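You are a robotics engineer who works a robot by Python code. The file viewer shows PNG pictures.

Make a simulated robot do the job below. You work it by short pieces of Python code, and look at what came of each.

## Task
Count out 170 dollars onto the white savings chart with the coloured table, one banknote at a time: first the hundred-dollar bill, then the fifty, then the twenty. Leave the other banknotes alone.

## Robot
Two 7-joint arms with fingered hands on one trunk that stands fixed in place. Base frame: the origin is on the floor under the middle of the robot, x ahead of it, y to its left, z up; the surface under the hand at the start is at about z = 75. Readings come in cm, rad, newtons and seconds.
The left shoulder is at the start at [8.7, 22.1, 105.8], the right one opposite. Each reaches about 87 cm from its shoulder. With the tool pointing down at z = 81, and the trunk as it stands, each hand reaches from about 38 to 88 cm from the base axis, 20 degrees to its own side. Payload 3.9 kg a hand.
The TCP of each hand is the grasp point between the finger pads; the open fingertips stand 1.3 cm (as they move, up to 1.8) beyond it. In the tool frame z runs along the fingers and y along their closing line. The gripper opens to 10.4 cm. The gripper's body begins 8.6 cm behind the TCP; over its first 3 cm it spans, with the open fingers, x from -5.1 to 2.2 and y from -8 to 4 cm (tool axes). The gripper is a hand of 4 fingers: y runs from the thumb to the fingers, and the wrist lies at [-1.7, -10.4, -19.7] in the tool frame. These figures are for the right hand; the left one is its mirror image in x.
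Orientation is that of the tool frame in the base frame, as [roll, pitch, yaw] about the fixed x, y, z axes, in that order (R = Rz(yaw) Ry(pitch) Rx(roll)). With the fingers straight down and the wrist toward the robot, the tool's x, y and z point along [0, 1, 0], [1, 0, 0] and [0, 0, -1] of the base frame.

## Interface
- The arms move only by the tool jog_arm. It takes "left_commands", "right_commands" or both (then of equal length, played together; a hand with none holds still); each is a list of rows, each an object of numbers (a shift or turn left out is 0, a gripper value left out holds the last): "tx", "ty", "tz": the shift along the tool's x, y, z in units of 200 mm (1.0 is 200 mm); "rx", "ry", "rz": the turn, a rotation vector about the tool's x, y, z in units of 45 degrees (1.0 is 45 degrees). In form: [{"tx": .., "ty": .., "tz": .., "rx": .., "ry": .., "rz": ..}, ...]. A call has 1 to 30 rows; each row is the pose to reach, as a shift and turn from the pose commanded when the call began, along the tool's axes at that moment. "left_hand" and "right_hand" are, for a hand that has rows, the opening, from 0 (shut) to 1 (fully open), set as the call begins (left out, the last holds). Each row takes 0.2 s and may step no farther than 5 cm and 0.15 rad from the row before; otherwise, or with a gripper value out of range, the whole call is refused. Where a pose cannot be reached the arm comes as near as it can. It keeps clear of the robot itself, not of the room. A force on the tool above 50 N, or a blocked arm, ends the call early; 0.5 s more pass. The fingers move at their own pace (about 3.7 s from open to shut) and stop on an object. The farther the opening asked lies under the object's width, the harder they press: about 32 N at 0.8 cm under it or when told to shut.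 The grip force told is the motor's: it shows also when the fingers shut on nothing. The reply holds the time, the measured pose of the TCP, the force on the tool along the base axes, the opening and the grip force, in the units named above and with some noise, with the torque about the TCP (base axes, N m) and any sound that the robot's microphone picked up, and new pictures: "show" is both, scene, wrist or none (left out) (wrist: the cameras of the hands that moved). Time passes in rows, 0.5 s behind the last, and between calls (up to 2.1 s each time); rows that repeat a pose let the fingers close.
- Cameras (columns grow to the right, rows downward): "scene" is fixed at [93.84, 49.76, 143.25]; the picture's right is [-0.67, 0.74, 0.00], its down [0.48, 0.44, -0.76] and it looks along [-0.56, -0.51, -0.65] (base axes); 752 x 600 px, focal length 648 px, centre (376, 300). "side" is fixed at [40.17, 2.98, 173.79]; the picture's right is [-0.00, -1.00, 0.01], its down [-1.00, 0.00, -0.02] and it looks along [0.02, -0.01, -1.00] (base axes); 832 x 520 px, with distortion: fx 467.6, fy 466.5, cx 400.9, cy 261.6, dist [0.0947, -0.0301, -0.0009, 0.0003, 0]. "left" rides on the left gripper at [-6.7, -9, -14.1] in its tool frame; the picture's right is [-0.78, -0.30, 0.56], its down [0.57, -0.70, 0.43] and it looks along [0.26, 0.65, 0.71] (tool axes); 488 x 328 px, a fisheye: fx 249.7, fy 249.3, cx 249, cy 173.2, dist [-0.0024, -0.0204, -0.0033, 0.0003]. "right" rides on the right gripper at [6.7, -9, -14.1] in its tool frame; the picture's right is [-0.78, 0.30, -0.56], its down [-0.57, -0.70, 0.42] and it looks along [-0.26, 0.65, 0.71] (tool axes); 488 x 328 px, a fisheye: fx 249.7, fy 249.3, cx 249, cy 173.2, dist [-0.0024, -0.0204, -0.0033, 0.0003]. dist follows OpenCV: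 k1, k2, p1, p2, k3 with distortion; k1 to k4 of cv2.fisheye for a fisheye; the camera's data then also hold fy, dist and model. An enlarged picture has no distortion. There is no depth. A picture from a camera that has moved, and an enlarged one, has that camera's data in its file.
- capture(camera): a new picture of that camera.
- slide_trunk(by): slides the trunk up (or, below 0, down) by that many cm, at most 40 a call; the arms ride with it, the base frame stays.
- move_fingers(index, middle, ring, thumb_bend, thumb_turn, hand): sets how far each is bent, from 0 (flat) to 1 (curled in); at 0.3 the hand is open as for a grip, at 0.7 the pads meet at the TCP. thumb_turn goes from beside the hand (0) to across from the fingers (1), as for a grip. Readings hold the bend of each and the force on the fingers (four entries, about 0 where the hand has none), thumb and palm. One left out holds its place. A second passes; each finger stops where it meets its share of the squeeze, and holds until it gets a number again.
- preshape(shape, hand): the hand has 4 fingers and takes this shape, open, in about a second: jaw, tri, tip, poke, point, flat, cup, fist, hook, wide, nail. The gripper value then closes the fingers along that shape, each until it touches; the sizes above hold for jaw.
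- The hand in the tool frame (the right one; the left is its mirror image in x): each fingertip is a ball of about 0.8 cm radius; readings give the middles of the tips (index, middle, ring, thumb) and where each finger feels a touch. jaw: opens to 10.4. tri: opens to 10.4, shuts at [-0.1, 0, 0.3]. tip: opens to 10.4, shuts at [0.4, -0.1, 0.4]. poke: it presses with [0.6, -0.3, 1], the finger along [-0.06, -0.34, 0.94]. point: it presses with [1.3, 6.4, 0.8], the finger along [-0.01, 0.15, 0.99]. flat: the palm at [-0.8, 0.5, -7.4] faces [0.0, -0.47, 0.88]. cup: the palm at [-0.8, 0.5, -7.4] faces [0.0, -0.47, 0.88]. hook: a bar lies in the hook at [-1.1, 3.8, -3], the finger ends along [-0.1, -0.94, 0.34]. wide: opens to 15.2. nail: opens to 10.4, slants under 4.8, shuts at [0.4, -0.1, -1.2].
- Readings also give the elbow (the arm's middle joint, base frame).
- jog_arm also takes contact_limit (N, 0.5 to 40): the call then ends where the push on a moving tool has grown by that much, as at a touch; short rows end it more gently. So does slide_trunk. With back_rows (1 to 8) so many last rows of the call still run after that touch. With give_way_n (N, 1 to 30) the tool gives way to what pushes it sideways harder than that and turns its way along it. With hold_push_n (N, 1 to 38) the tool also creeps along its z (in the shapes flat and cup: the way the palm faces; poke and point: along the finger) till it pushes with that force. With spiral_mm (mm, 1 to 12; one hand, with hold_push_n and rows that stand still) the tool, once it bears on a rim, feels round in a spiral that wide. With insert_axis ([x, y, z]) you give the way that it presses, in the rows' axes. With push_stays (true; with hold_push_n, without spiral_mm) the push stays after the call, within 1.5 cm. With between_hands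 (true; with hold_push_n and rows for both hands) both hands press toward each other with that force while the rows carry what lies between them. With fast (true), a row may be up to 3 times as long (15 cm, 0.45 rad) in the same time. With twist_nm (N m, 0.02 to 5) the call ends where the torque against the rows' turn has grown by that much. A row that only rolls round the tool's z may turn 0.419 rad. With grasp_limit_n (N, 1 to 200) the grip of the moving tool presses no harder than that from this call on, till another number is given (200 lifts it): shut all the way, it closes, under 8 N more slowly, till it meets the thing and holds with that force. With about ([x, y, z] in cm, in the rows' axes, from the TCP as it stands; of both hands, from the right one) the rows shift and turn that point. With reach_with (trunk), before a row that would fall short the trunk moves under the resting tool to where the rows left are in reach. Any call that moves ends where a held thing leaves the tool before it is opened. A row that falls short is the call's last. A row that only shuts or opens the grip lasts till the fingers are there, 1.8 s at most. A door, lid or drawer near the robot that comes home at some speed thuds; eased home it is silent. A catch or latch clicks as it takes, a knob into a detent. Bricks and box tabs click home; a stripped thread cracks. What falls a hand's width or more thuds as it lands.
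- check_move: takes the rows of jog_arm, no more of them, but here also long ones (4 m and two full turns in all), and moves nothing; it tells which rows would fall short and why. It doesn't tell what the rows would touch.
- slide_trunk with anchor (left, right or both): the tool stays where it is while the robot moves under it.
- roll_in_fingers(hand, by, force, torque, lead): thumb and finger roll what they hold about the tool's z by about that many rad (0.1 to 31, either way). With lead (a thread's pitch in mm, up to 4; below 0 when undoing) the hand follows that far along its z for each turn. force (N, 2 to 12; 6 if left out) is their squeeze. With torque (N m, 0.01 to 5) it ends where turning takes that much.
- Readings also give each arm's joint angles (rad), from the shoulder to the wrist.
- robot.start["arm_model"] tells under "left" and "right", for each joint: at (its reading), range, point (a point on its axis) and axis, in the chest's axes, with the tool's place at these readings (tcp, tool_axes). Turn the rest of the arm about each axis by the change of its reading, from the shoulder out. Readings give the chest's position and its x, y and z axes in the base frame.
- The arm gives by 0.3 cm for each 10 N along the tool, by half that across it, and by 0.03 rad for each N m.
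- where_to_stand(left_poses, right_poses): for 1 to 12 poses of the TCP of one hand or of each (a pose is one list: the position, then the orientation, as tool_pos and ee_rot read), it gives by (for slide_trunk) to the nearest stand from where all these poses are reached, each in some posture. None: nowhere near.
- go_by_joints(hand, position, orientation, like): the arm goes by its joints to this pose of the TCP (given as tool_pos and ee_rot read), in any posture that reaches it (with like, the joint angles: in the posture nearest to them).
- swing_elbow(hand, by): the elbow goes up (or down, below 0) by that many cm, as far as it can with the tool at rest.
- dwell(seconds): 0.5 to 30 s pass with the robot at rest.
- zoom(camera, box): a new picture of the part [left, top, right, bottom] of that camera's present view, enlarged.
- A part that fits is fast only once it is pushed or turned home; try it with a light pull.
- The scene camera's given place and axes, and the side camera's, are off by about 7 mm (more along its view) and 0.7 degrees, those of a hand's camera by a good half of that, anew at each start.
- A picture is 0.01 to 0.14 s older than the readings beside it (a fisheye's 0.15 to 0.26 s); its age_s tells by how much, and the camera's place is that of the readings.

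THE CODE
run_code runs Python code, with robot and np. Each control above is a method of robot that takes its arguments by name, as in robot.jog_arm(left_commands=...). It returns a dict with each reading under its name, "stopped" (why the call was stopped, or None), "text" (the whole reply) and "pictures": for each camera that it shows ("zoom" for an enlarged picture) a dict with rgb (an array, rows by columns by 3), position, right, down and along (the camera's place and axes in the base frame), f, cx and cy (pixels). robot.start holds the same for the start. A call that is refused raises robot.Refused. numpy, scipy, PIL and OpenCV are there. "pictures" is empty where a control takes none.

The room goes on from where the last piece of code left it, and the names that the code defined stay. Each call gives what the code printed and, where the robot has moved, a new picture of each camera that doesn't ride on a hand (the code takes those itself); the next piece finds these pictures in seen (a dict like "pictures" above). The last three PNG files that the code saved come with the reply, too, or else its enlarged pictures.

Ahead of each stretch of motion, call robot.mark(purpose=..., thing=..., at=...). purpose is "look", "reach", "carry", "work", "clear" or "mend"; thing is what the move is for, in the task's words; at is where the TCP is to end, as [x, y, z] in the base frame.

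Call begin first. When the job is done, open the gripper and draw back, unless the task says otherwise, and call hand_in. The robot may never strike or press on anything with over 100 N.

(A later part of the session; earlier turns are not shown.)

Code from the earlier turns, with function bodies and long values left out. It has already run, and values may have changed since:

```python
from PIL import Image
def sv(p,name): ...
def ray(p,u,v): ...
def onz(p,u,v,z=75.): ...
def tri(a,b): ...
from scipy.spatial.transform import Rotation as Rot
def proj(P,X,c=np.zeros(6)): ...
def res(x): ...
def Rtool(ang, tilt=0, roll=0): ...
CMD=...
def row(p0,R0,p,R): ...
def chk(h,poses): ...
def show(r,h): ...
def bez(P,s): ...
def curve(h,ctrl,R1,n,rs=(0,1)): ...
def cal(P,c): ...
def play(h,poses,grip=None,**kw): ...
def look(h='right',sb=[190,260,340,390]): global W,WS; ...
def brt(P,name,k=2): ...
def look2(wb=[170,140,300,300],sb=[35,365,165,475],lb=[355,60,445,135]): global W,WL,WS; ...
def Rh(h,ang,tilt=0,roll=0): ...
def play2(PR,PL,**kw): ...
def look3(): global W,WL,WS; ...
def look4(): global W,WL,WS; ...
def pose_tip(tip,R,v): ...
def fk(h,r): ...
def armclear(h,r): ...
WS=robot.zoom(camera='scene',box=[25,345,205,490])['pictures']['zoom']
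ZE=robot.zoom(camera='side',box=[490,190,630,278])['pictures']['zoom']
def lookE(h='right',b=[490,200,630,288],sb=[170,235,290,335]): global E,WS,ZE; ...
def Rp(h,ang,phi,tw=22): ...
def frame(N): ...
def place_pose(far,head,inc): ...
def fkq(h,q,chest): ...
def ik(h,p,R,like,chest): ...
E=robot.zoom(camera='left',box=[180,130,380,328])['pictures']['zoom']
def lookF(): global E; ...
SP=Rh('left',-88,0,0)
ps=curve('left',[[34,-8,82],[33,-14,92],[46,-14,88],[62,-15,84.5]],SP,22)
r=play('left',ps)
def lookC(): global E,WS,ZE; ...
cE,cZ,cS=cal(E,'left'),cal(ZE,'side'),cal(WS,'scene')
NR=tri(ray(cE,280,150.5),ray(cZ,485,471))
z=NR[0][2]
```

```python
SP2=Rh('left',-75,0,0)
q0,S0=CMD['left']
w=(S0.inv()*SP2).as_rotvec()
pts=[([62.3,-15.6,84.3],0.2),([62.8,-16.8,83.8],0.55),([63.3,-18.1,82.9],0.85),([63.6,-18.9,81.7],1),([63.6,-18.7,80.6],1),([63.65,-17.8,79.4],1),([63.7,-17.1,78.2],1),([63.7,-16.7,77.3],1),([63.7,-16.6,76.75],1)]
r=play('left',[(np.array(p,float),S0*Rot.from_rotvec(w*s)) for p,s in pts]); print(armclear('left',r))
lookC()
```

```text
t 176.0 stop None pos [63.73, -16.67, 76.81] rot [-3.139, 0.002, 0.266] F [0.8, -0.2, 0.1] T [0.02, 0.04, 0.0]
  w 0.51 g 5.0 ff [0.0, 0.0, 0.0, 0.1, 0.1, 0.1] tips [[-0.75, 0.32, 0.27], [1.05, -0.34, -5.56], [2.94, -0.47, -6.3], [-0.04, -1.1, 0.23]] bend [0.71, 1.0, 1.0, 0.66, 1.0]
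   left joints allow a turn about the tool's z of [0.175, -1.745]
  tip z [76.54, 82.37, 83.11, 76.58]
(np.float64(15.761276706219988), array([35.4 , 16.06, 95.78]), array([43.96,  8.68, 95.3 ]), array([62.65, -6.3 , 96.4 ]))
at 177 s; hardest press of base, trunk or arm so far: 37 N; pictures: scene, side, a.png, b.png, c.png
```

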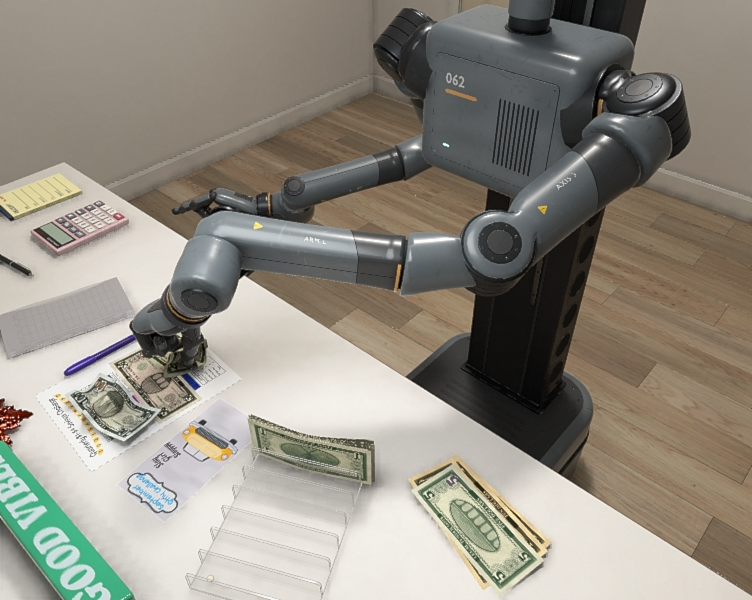

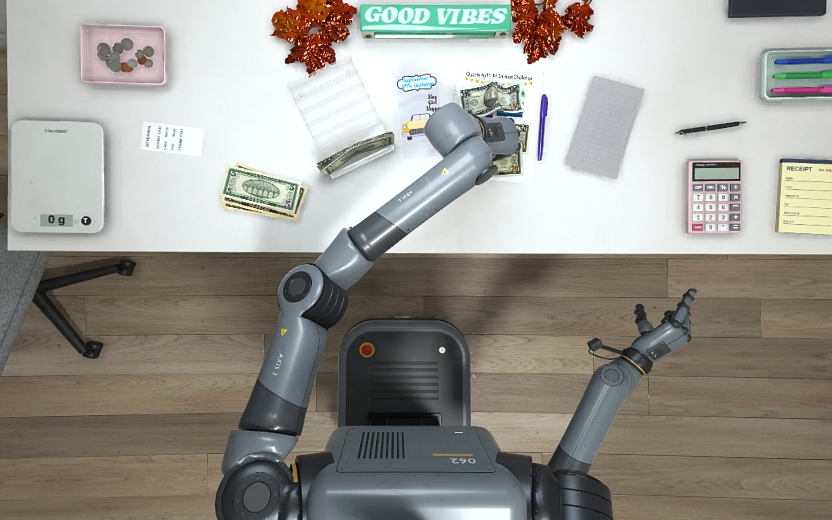

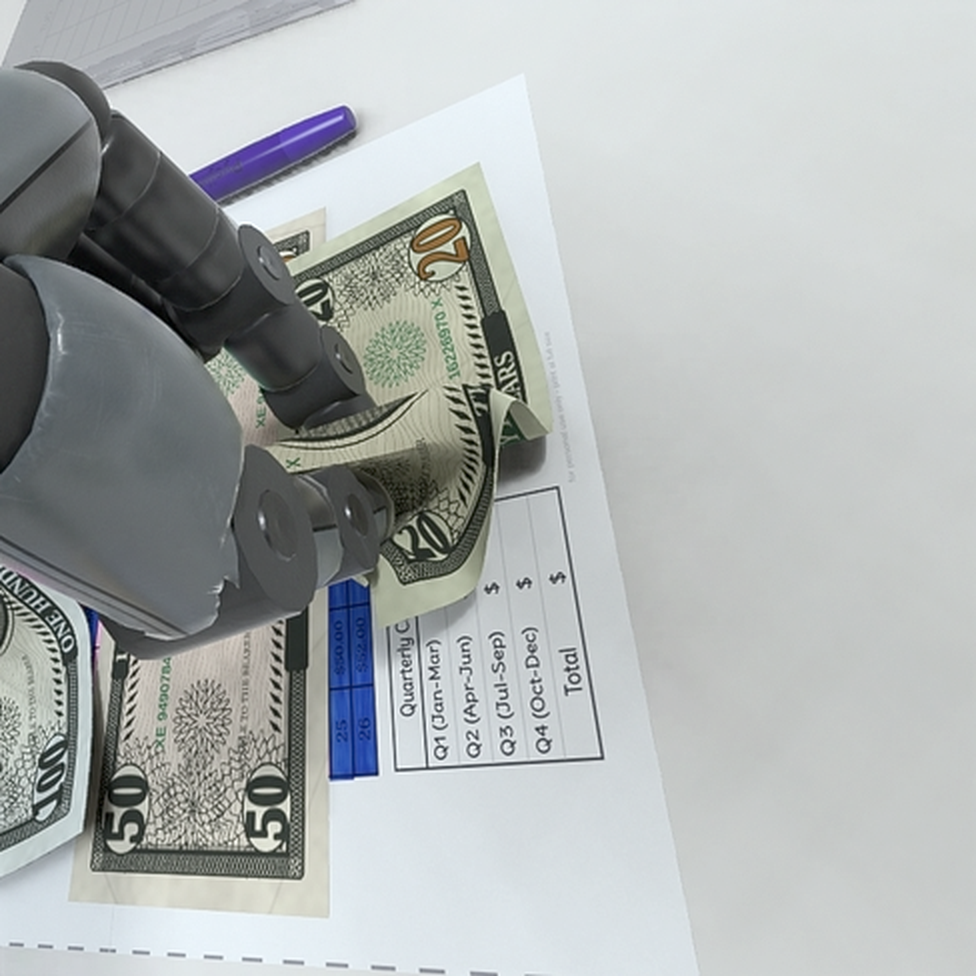

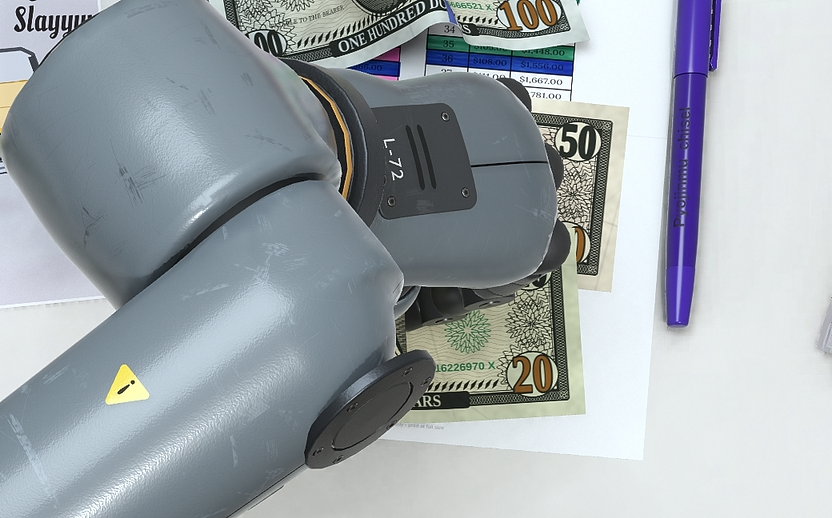

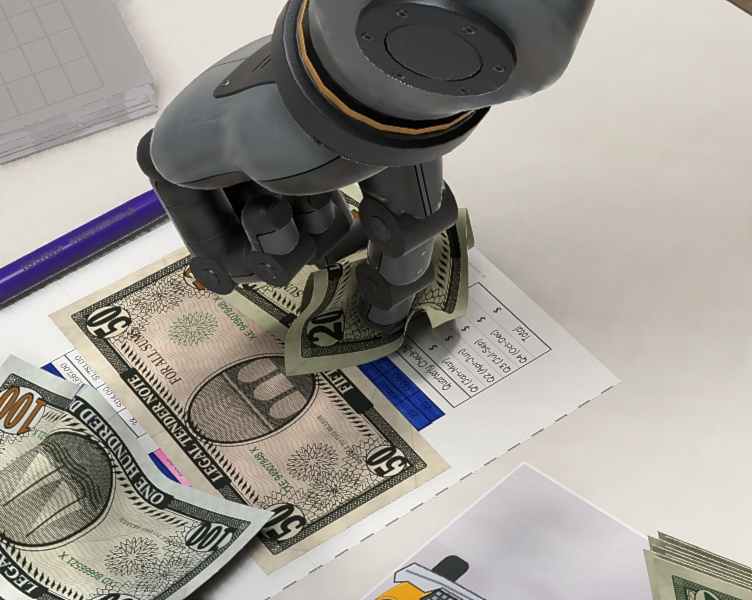

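```python
SP3=Rh('left',-83,0,0)
pq=np.array([63.9,-17.3,76.4])
r=play('left',curve('left',[pq],SP3,3))
r=play('left',[(pq-[0,0,0.2],SP3)]*3,hold_push_n=2.5)
q0,S0=CMD['left']
robot.mark(purpose='mend',thing='twenty-dollar bill',at=[64.0,-14.2,76.3])
r=play('left',[(q0+[0,d,0],SP3) for d in (0.2,0.5,0.8,1.1,1.35,1.5)],grip=0.3,hold_push_n=2.5)
lookC()
```

```text
t 179.8 stop None pos [63.86, -17.33, 76.33] rot [-3.139, 0.003, 0.127] F [0.3, -0.4, 0.4] T [-0.01, 0.02, -0.01]
  w 0.51 g 4.9 ff [0.1, 0.0, 0.0, 0.0, 0.0, 0.0] tips [[-0.75, 0.32, 0.27], [1.05, -0.34, -5.56], [2.94, -0.47, -6.3], [-0.04, -1.1, 0.23]] bend [0.71, 1.0, 1.0, 0.66, 1.0]
   left joints allow a turn about the tool's z of [0.0, -1.745]
  tip z [76.06, 81.89, 82.62, 76.1]
t 180.6 stop None pos [63.92, -17.37, 76.32] rot [-3.139, 0.001, 0.127] F [1.0, 1.1, 3.1] T [0.04, 0.0, 0.04]
  w 0.51 g 5.2 ff [0.1, 0.0, 0.0, 0.0, 0.2, 0.0] tips [[-0.75, 0.32, 0.27], [1.05, -0.34, -5.56], [2.94, -0.47, -6.3], [-0.04, -1.1, 0.23]] bend [0.71, 1.0, 1.0, 0.66, 1.0]
   left_mean force [0.39, 0.13, 3.25]
   left joints allow a turn about the tool's z of [0.0, -1.745]
  centre of push (tool x,y) 0.1601529479860012 -1.279209768071514
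  tip z [76.05, 81.88, 82.62, 76.09]
t 182.5 stop None pos [64.01, -15.99, 76.31] rot [3.14, 0.001, 0.121] F [-0.6, -0.5, 2.4] T [-0.02, 0.04, 0.01]
  w 2.7 g 1.9 ff [0.1, 0.0, 0.0, 0.1, 1.1, 0.1] tips [[-0.82, 1.93, 0.38], [1.04, -0.34, -5.1], [3.02, -0.77, -5.9], [-0.1, -1.72, 0.22]] bend [0.61, 0.96, 0.98, 0.62, 1.0]
   left_touch [None, None, None, [-0.38, -2.04, 1.26]]
   left joints allow a turn about the tool's z of [0.175, -1.92]
  centre of push (tool x,y) -1.7553800406988245 0.6268305536800111
  tip z [75.93, 81.41, 82.21, 76.09]
at 183 s; hardest press of base, trunk or arm so far: 37 N; pictures: scene, side, a.png, b.png, c.png
```

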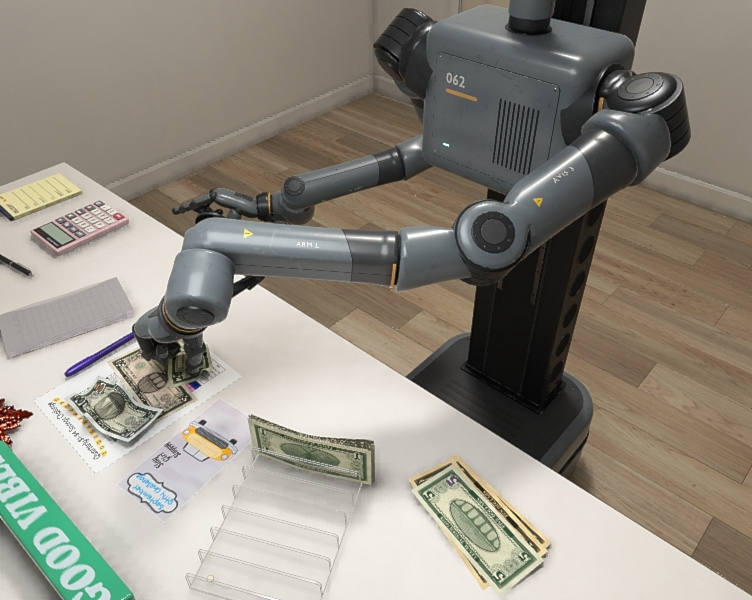

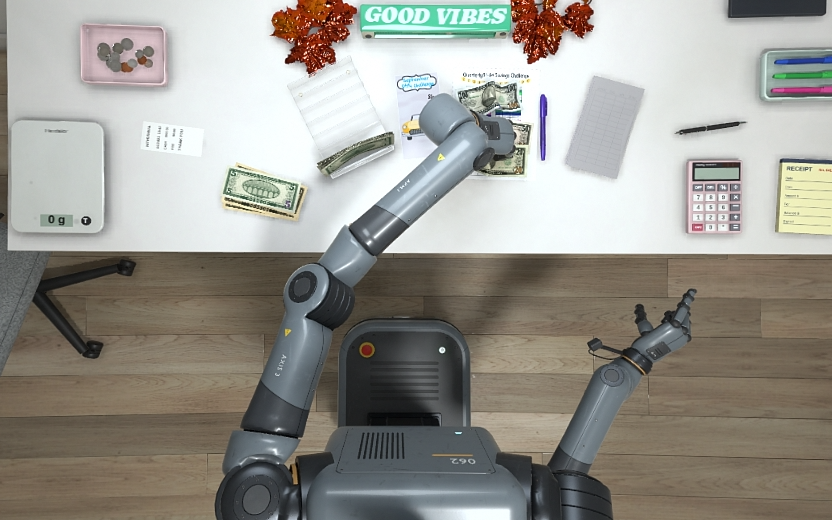

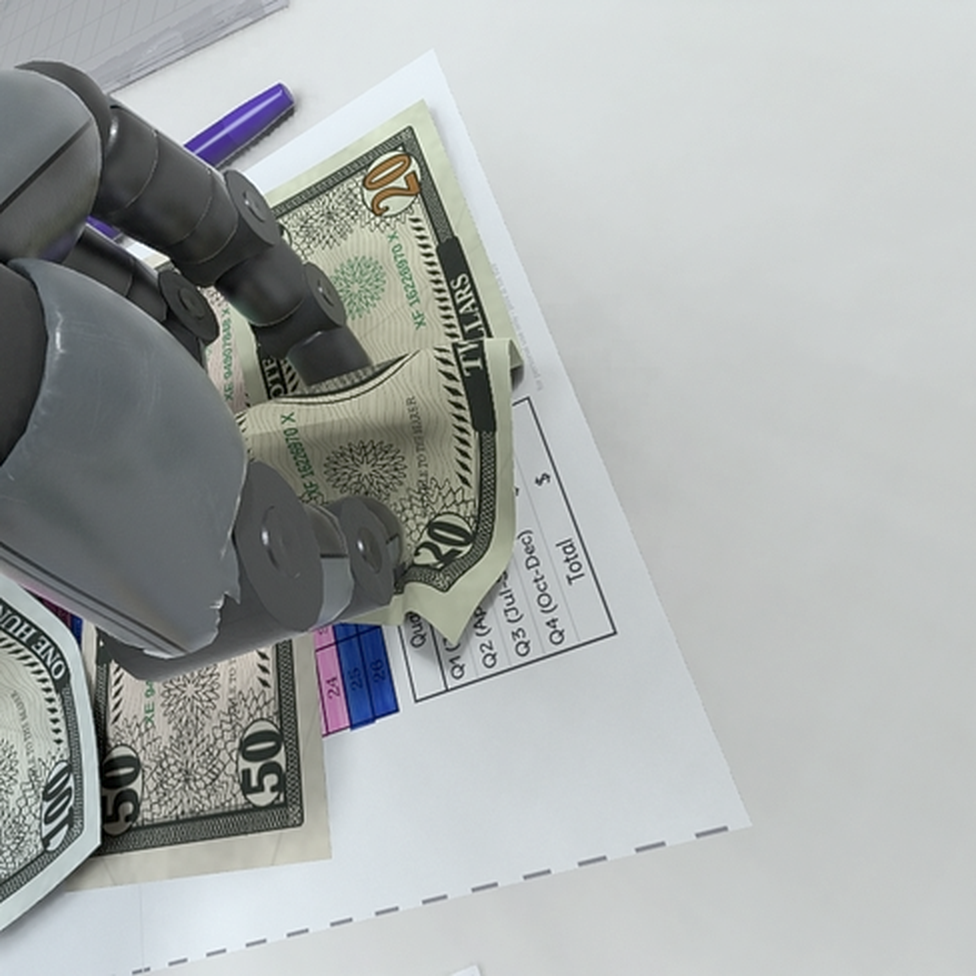

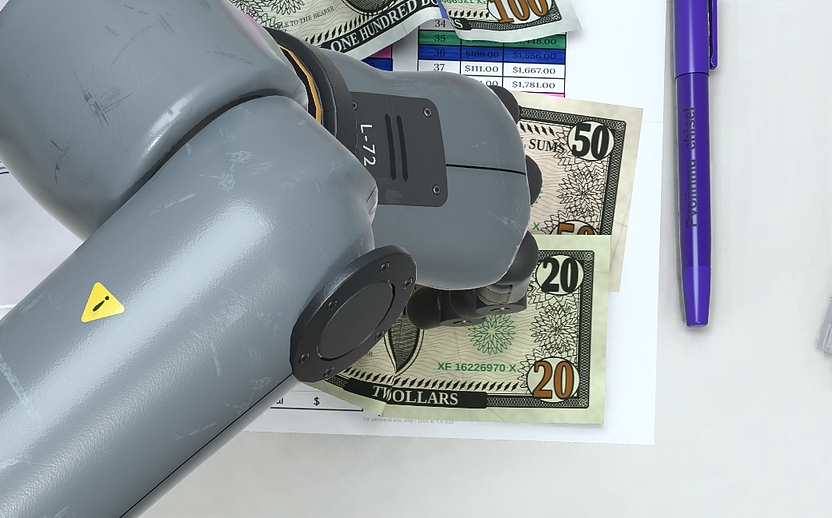

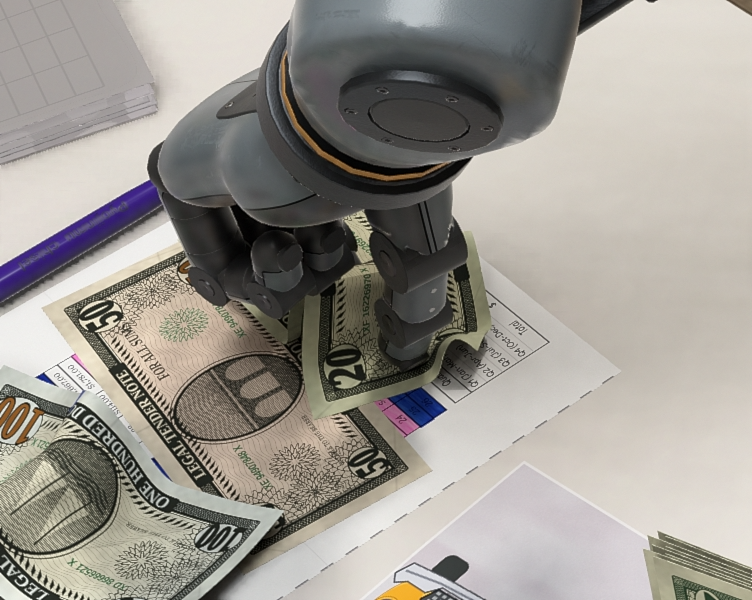

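```python
q0,S0=CMD['left']
r=play('left',[(q0+[0.05*d,d,0],SP3) for d in (0.25,0.55,0.85,1.15,1.45,1.75,2.0)],grip=0.61,hold_push_n=2.5)
lookC()
```

```text
t 187.2 stop None pos [64.0, -13.75, 76.35] rot [3.14, 0.001, 0.123] F [-0.2, -0.6, 4.6] T [-0.07, -0.01, -0.03]
  w 6.06 g 2.2 ff [0.0, 0.0, 0.1, 0.0, 0.4, 0.0] tips [[-1.05, 3.48, 0.48], [1.12, -0.38, -5.04], [2.95, -0.72, -5.82], [-0.01, -3.84, 0.33]] bend [0.49, 0.96, 0.98, 0.44, 1.0]
   left_touch [None, None, None, [-0.5, -4.32, 1.29]]
   left joints allow a turn about the tool's z of [0.175, -1.92]
  centre of push (tool x,y) 0.02801268223556491 1.5366586260295714
  tip z [75.88, 81.39, 82.17, 76.01]
at 188 s; hardest press of base, trunk or arm so far: 37 N; pictures: scene, side, a.png, b.png, c.png
```

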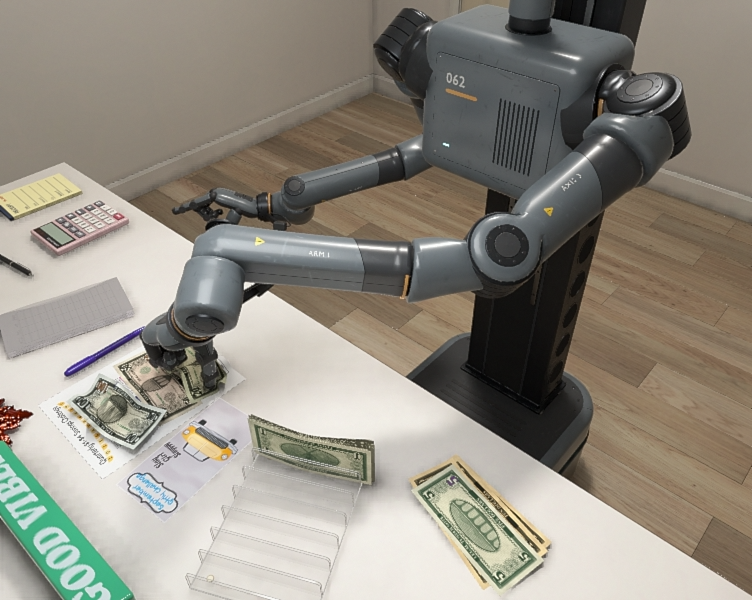

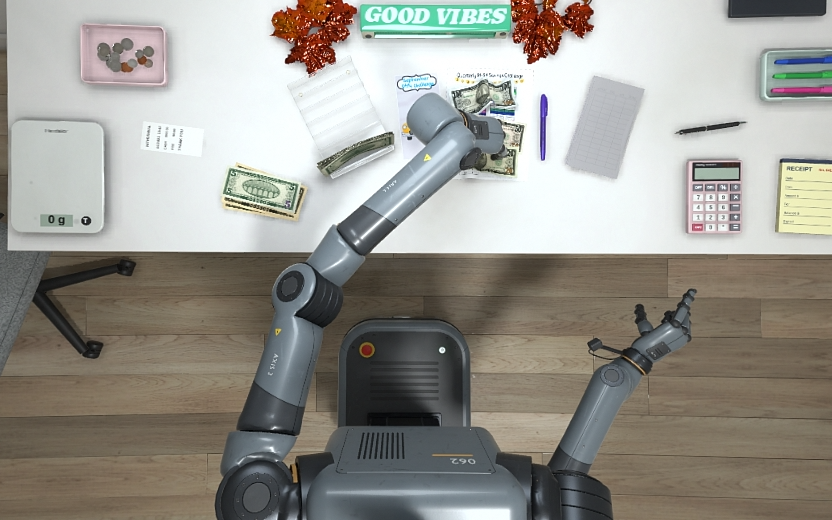

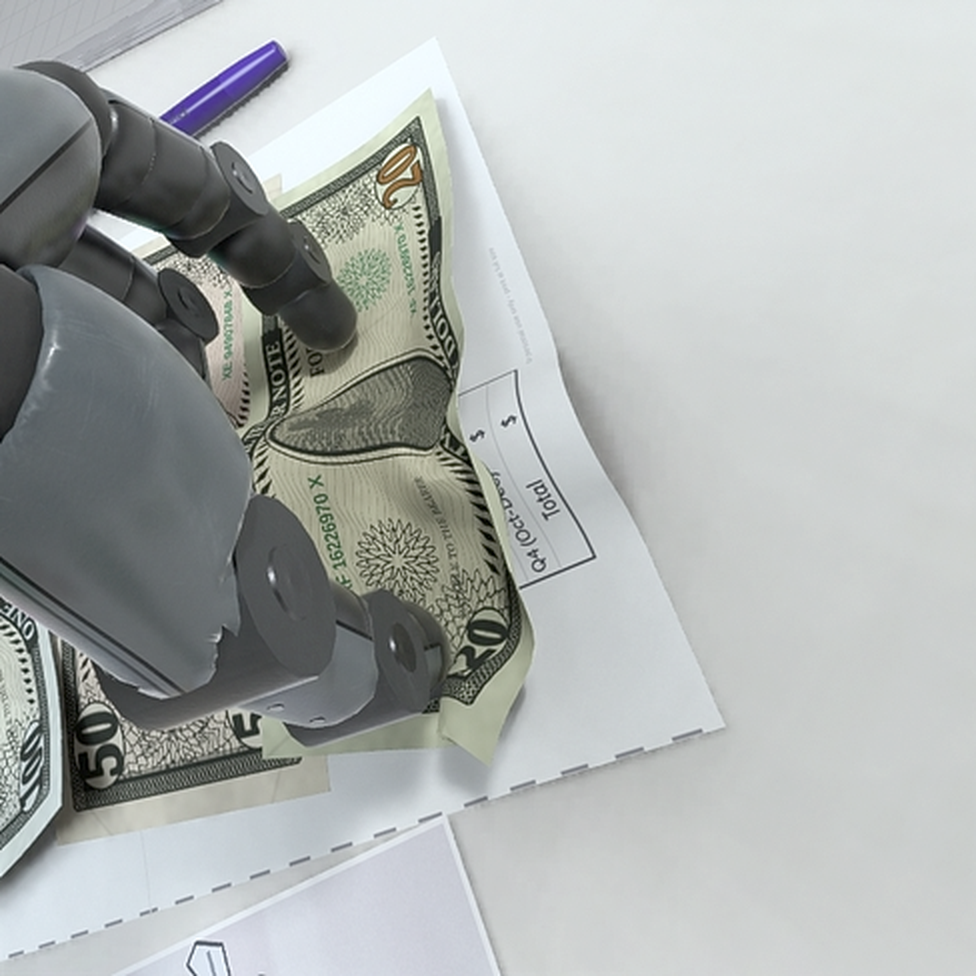

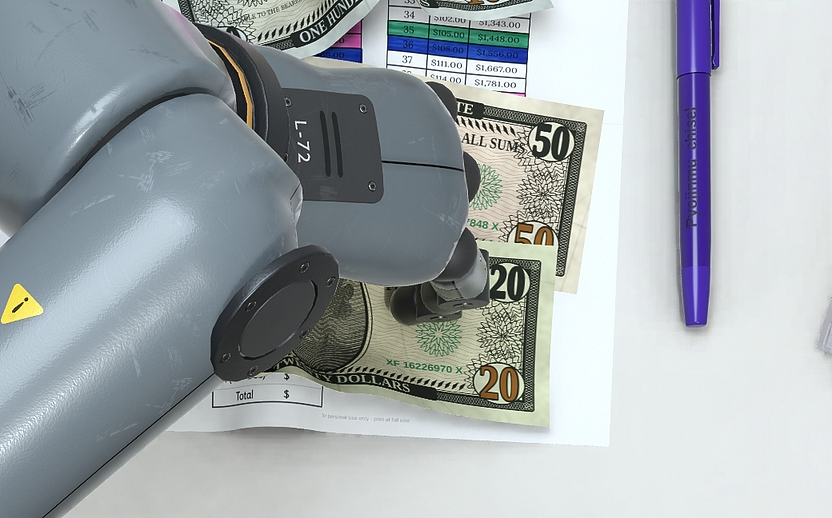

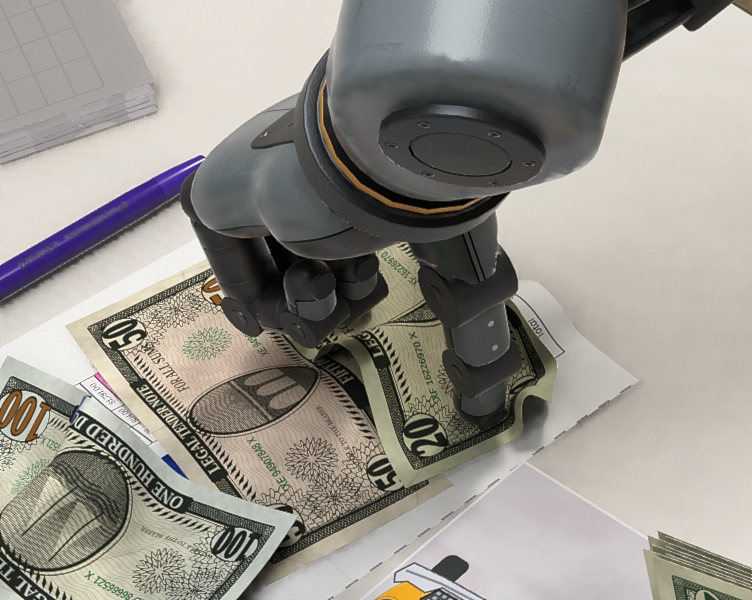

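```python
q0,S0=CMD['left']
robot.mark(purpose='clear',thing='twenty-dollar bill',at=[50,4,92])
r=play('left',curve('left',[q0+[0,0,6]],S0,5))
ps=curve('left',[q0+[-2,2,13],[50,4,92]],Rh('left',-60,0,0),10)
if chk('left',ps)['text'].startswith('every row'): r=play('left',ps,grip=1.0)
ZS=robot.zoom(camera='side',box=[390,50,600,190])['pictures']['zoom']; sv(ZS,'a.png')
WS=robot.zoom(camera='scene',box=[30,305,270,497])['pictures']['zoom']; sv(WS,'b.png')
WL=robot.capture(camera='left')['pictures']['left']; brt(WL,'c.png')
```

```text
t 189.7 stop None pos [63.91, -13.8, 82.08] rot [3.14, 0.001, 0.123] F [0.9, -0.6, 0.4] T [-0.01, -0.02, -0.04]
  w 6.12 g 0.1 ff [0.1, 0.0, 0.1, 0.1, 0.0, 0.0] tips [[-0.96, 3.78, 0.45], [1.15, -0.45, -4.58], [2.88, -0.65, -5.34], [-0.01, -3.98, 0.29]] bend [0.46, 0.93, 0.95, 0.47, 0.99]
   left joints allow a turn about the tool's z of [0.349, -2.094]
  tip z [81.64, 86.66, 87.42, 81.78]
left every row is in reach
left fingertips at the last pose, as now bent (base frame): [[51.0, 0.2, 91.4], [50.8, 4.9, 96.4], [52.3, 6.1, 97.2], [48.0, 7.5, 91.5]]
t 192.3 stop None pos [50.03, 4.0, 91.93] rot [-3.141, -0.001, 0.522] F [0.2, 0.6, 0.1] T [0.02, -0.02, 0.02]
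  w 9.11 g 0.1 ff [0.1, 0.0, 0.0, 0.0, 0.0, 0.0] tips [[-1.18, 5.86, 0.33], [1.15, -0.45, -4.58], [2.88, -0.65, -5.34], [0.06, -6.05, 0.07]] bend [0.31, 0.93, 0.95, 0.36, 0.98]
   left joints allow a turn about the tool's z of [3.316, -3.142]
  tip z [91.6, 96.51, 97.27, 91.86]
at 193 s; hardest press of base, trunk or arm so far: 37 N; pictures: scene, side, a.png, b.png, c.png
```

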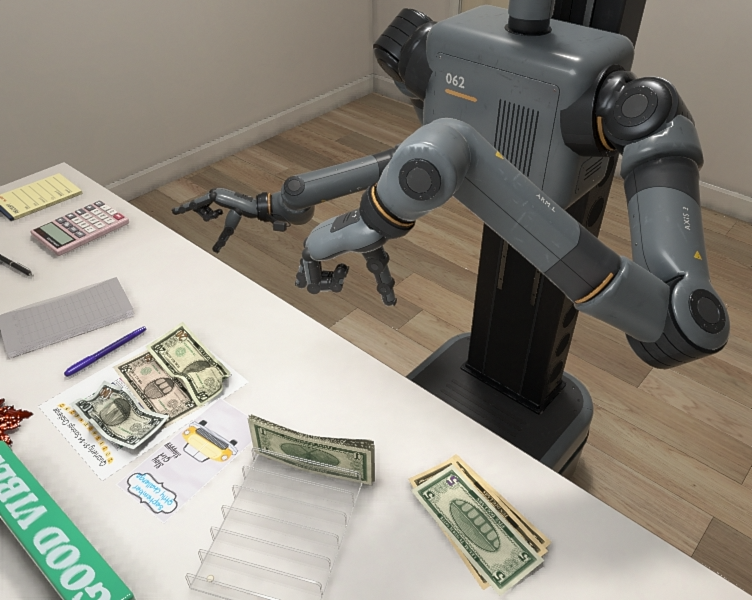

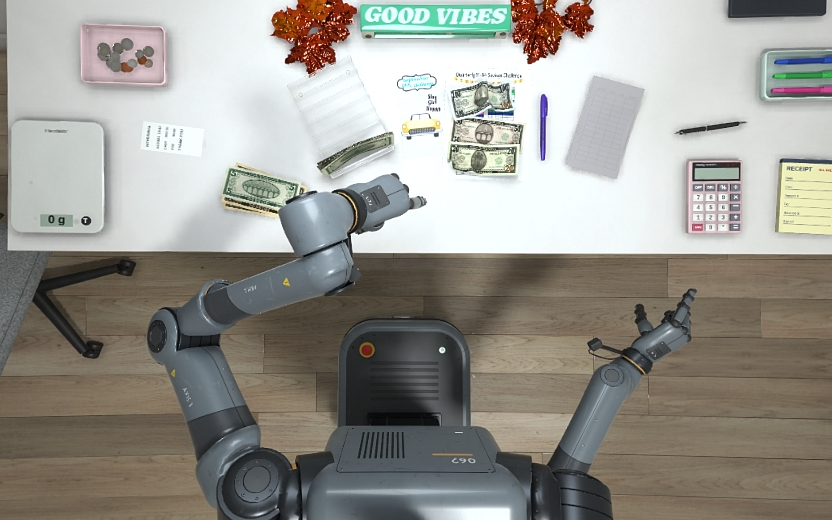

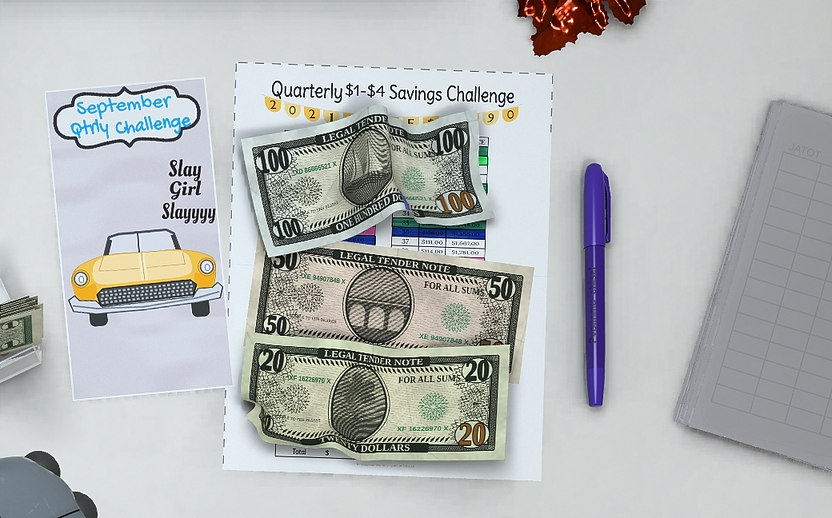

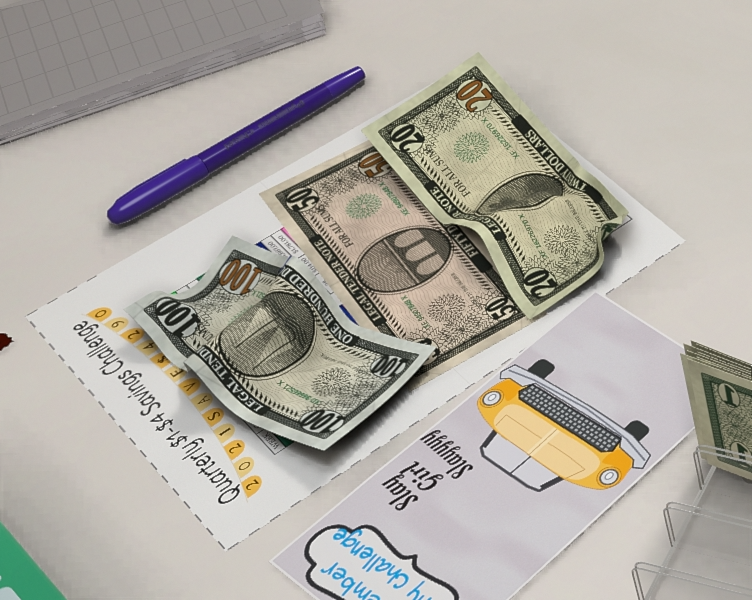

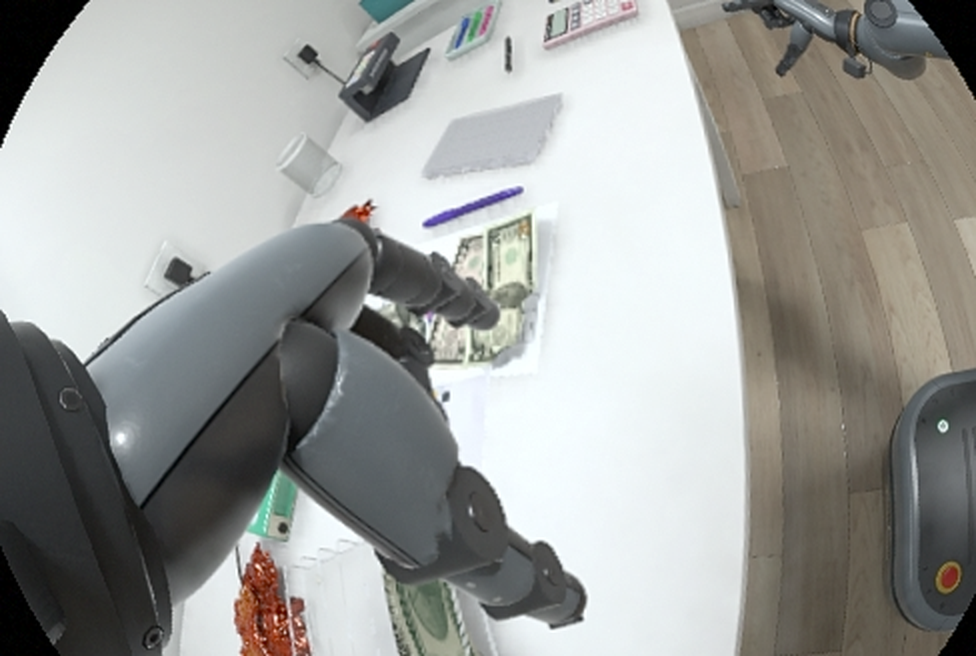

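```python
cD=cal(ZS,'side'); cS=cal(WS,'scene')
C4=np.array([onz(cD,*q,75.2)[:2] for q in [(235,62),(553,73),(541,481),(222,470)]]); L=C4[0]+C4[3]-C4[1]-C4[2]
print('chart',C4.mean(0),'shift',C4.mean(0)-[71.18,-16.08],np.degrees(np.arctan2(L[1],L[0])))
print('20',[tri(ray(cD,*a),ray(cS,*b)) for a,b in [((252,335),(529,321)),((512,346),(361,131)),((505,460),(475,53))]])
print('100',[tri(ray(cD,*a),ray(cS,*b)) for a,b in [((241,138),(326,450)),((268,256),(436,342)),((495,216),(233,236))]])
print('pen',onz(cD,594,163,75.6),onz(cD,596,405,75.6))
a=robot.start['pictures']['side']['rgb'][:260]; b=robot.capture(camera='side')['pictures']['side']['rgb'][:260]
Image.fromarray(np.vstack([a,b])).resize((1248,780),Image.LANCZOS).save('a.png')
```

```text
chart [ 70.4  -15.78] shift [-0.78  0.3 ] 88.61015459431293
20 [(array([66.8 , -8.23, 74.96]), np.float64(0.03811263313239214)), (array([ 65.81, -22.27,  76.9 ]), np.float64(0.039835519313721715)), (array([ 59.41, -21.71,  77.91]), np.float64(0.1381939396453807))]
100 [(array([77.13, -7.33, 76.7 ]), np.float64(0.15685888330592054)), (array([70.76, -8.92, 76.5 ]), np.float64(0.007494159281749321)), (array([ 73.21, -21.5 ,  76.12]), np.float64(0.07344443584263037))]
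pen [ 76.44 -27.18  75.6 ] [ 62.93 -27.32  75.6 ]
at 195 s; hardest press of base, trunk or arm so far: 37 N; pictures: a.png
```

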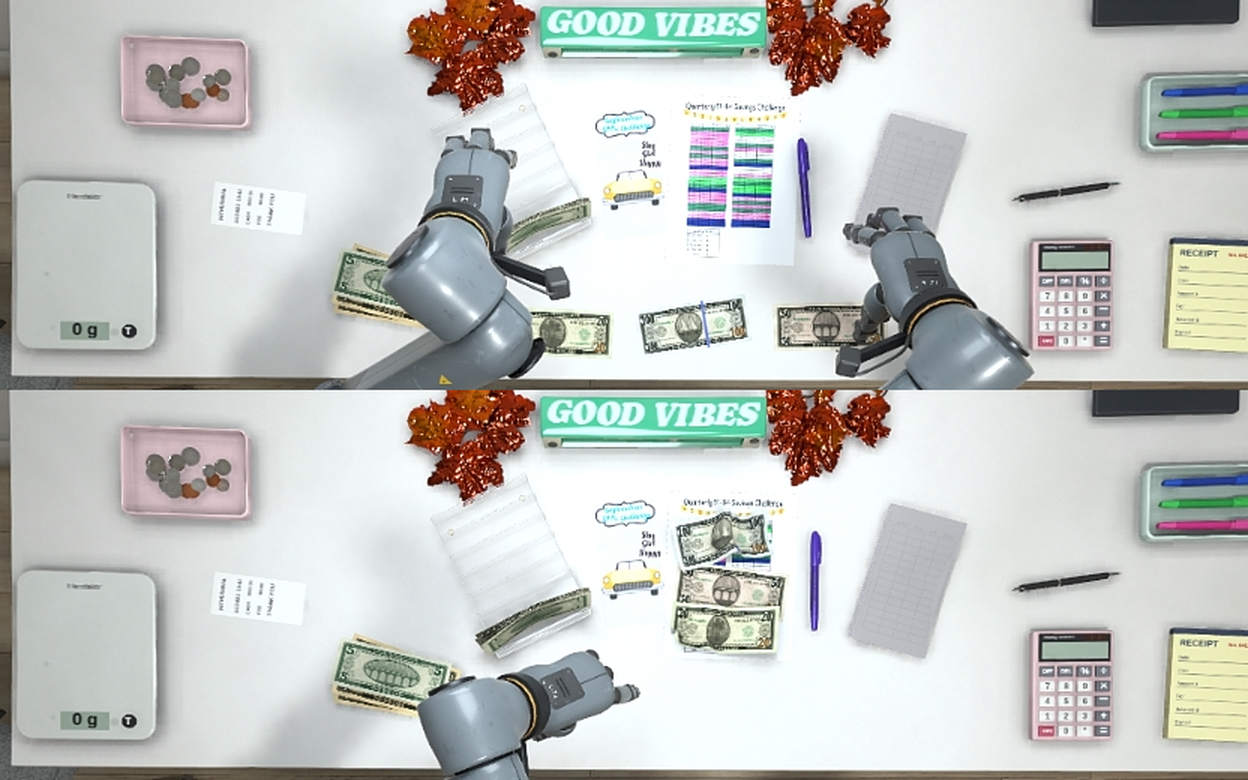

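Request:
hand_in()

```text
Handed in.
```

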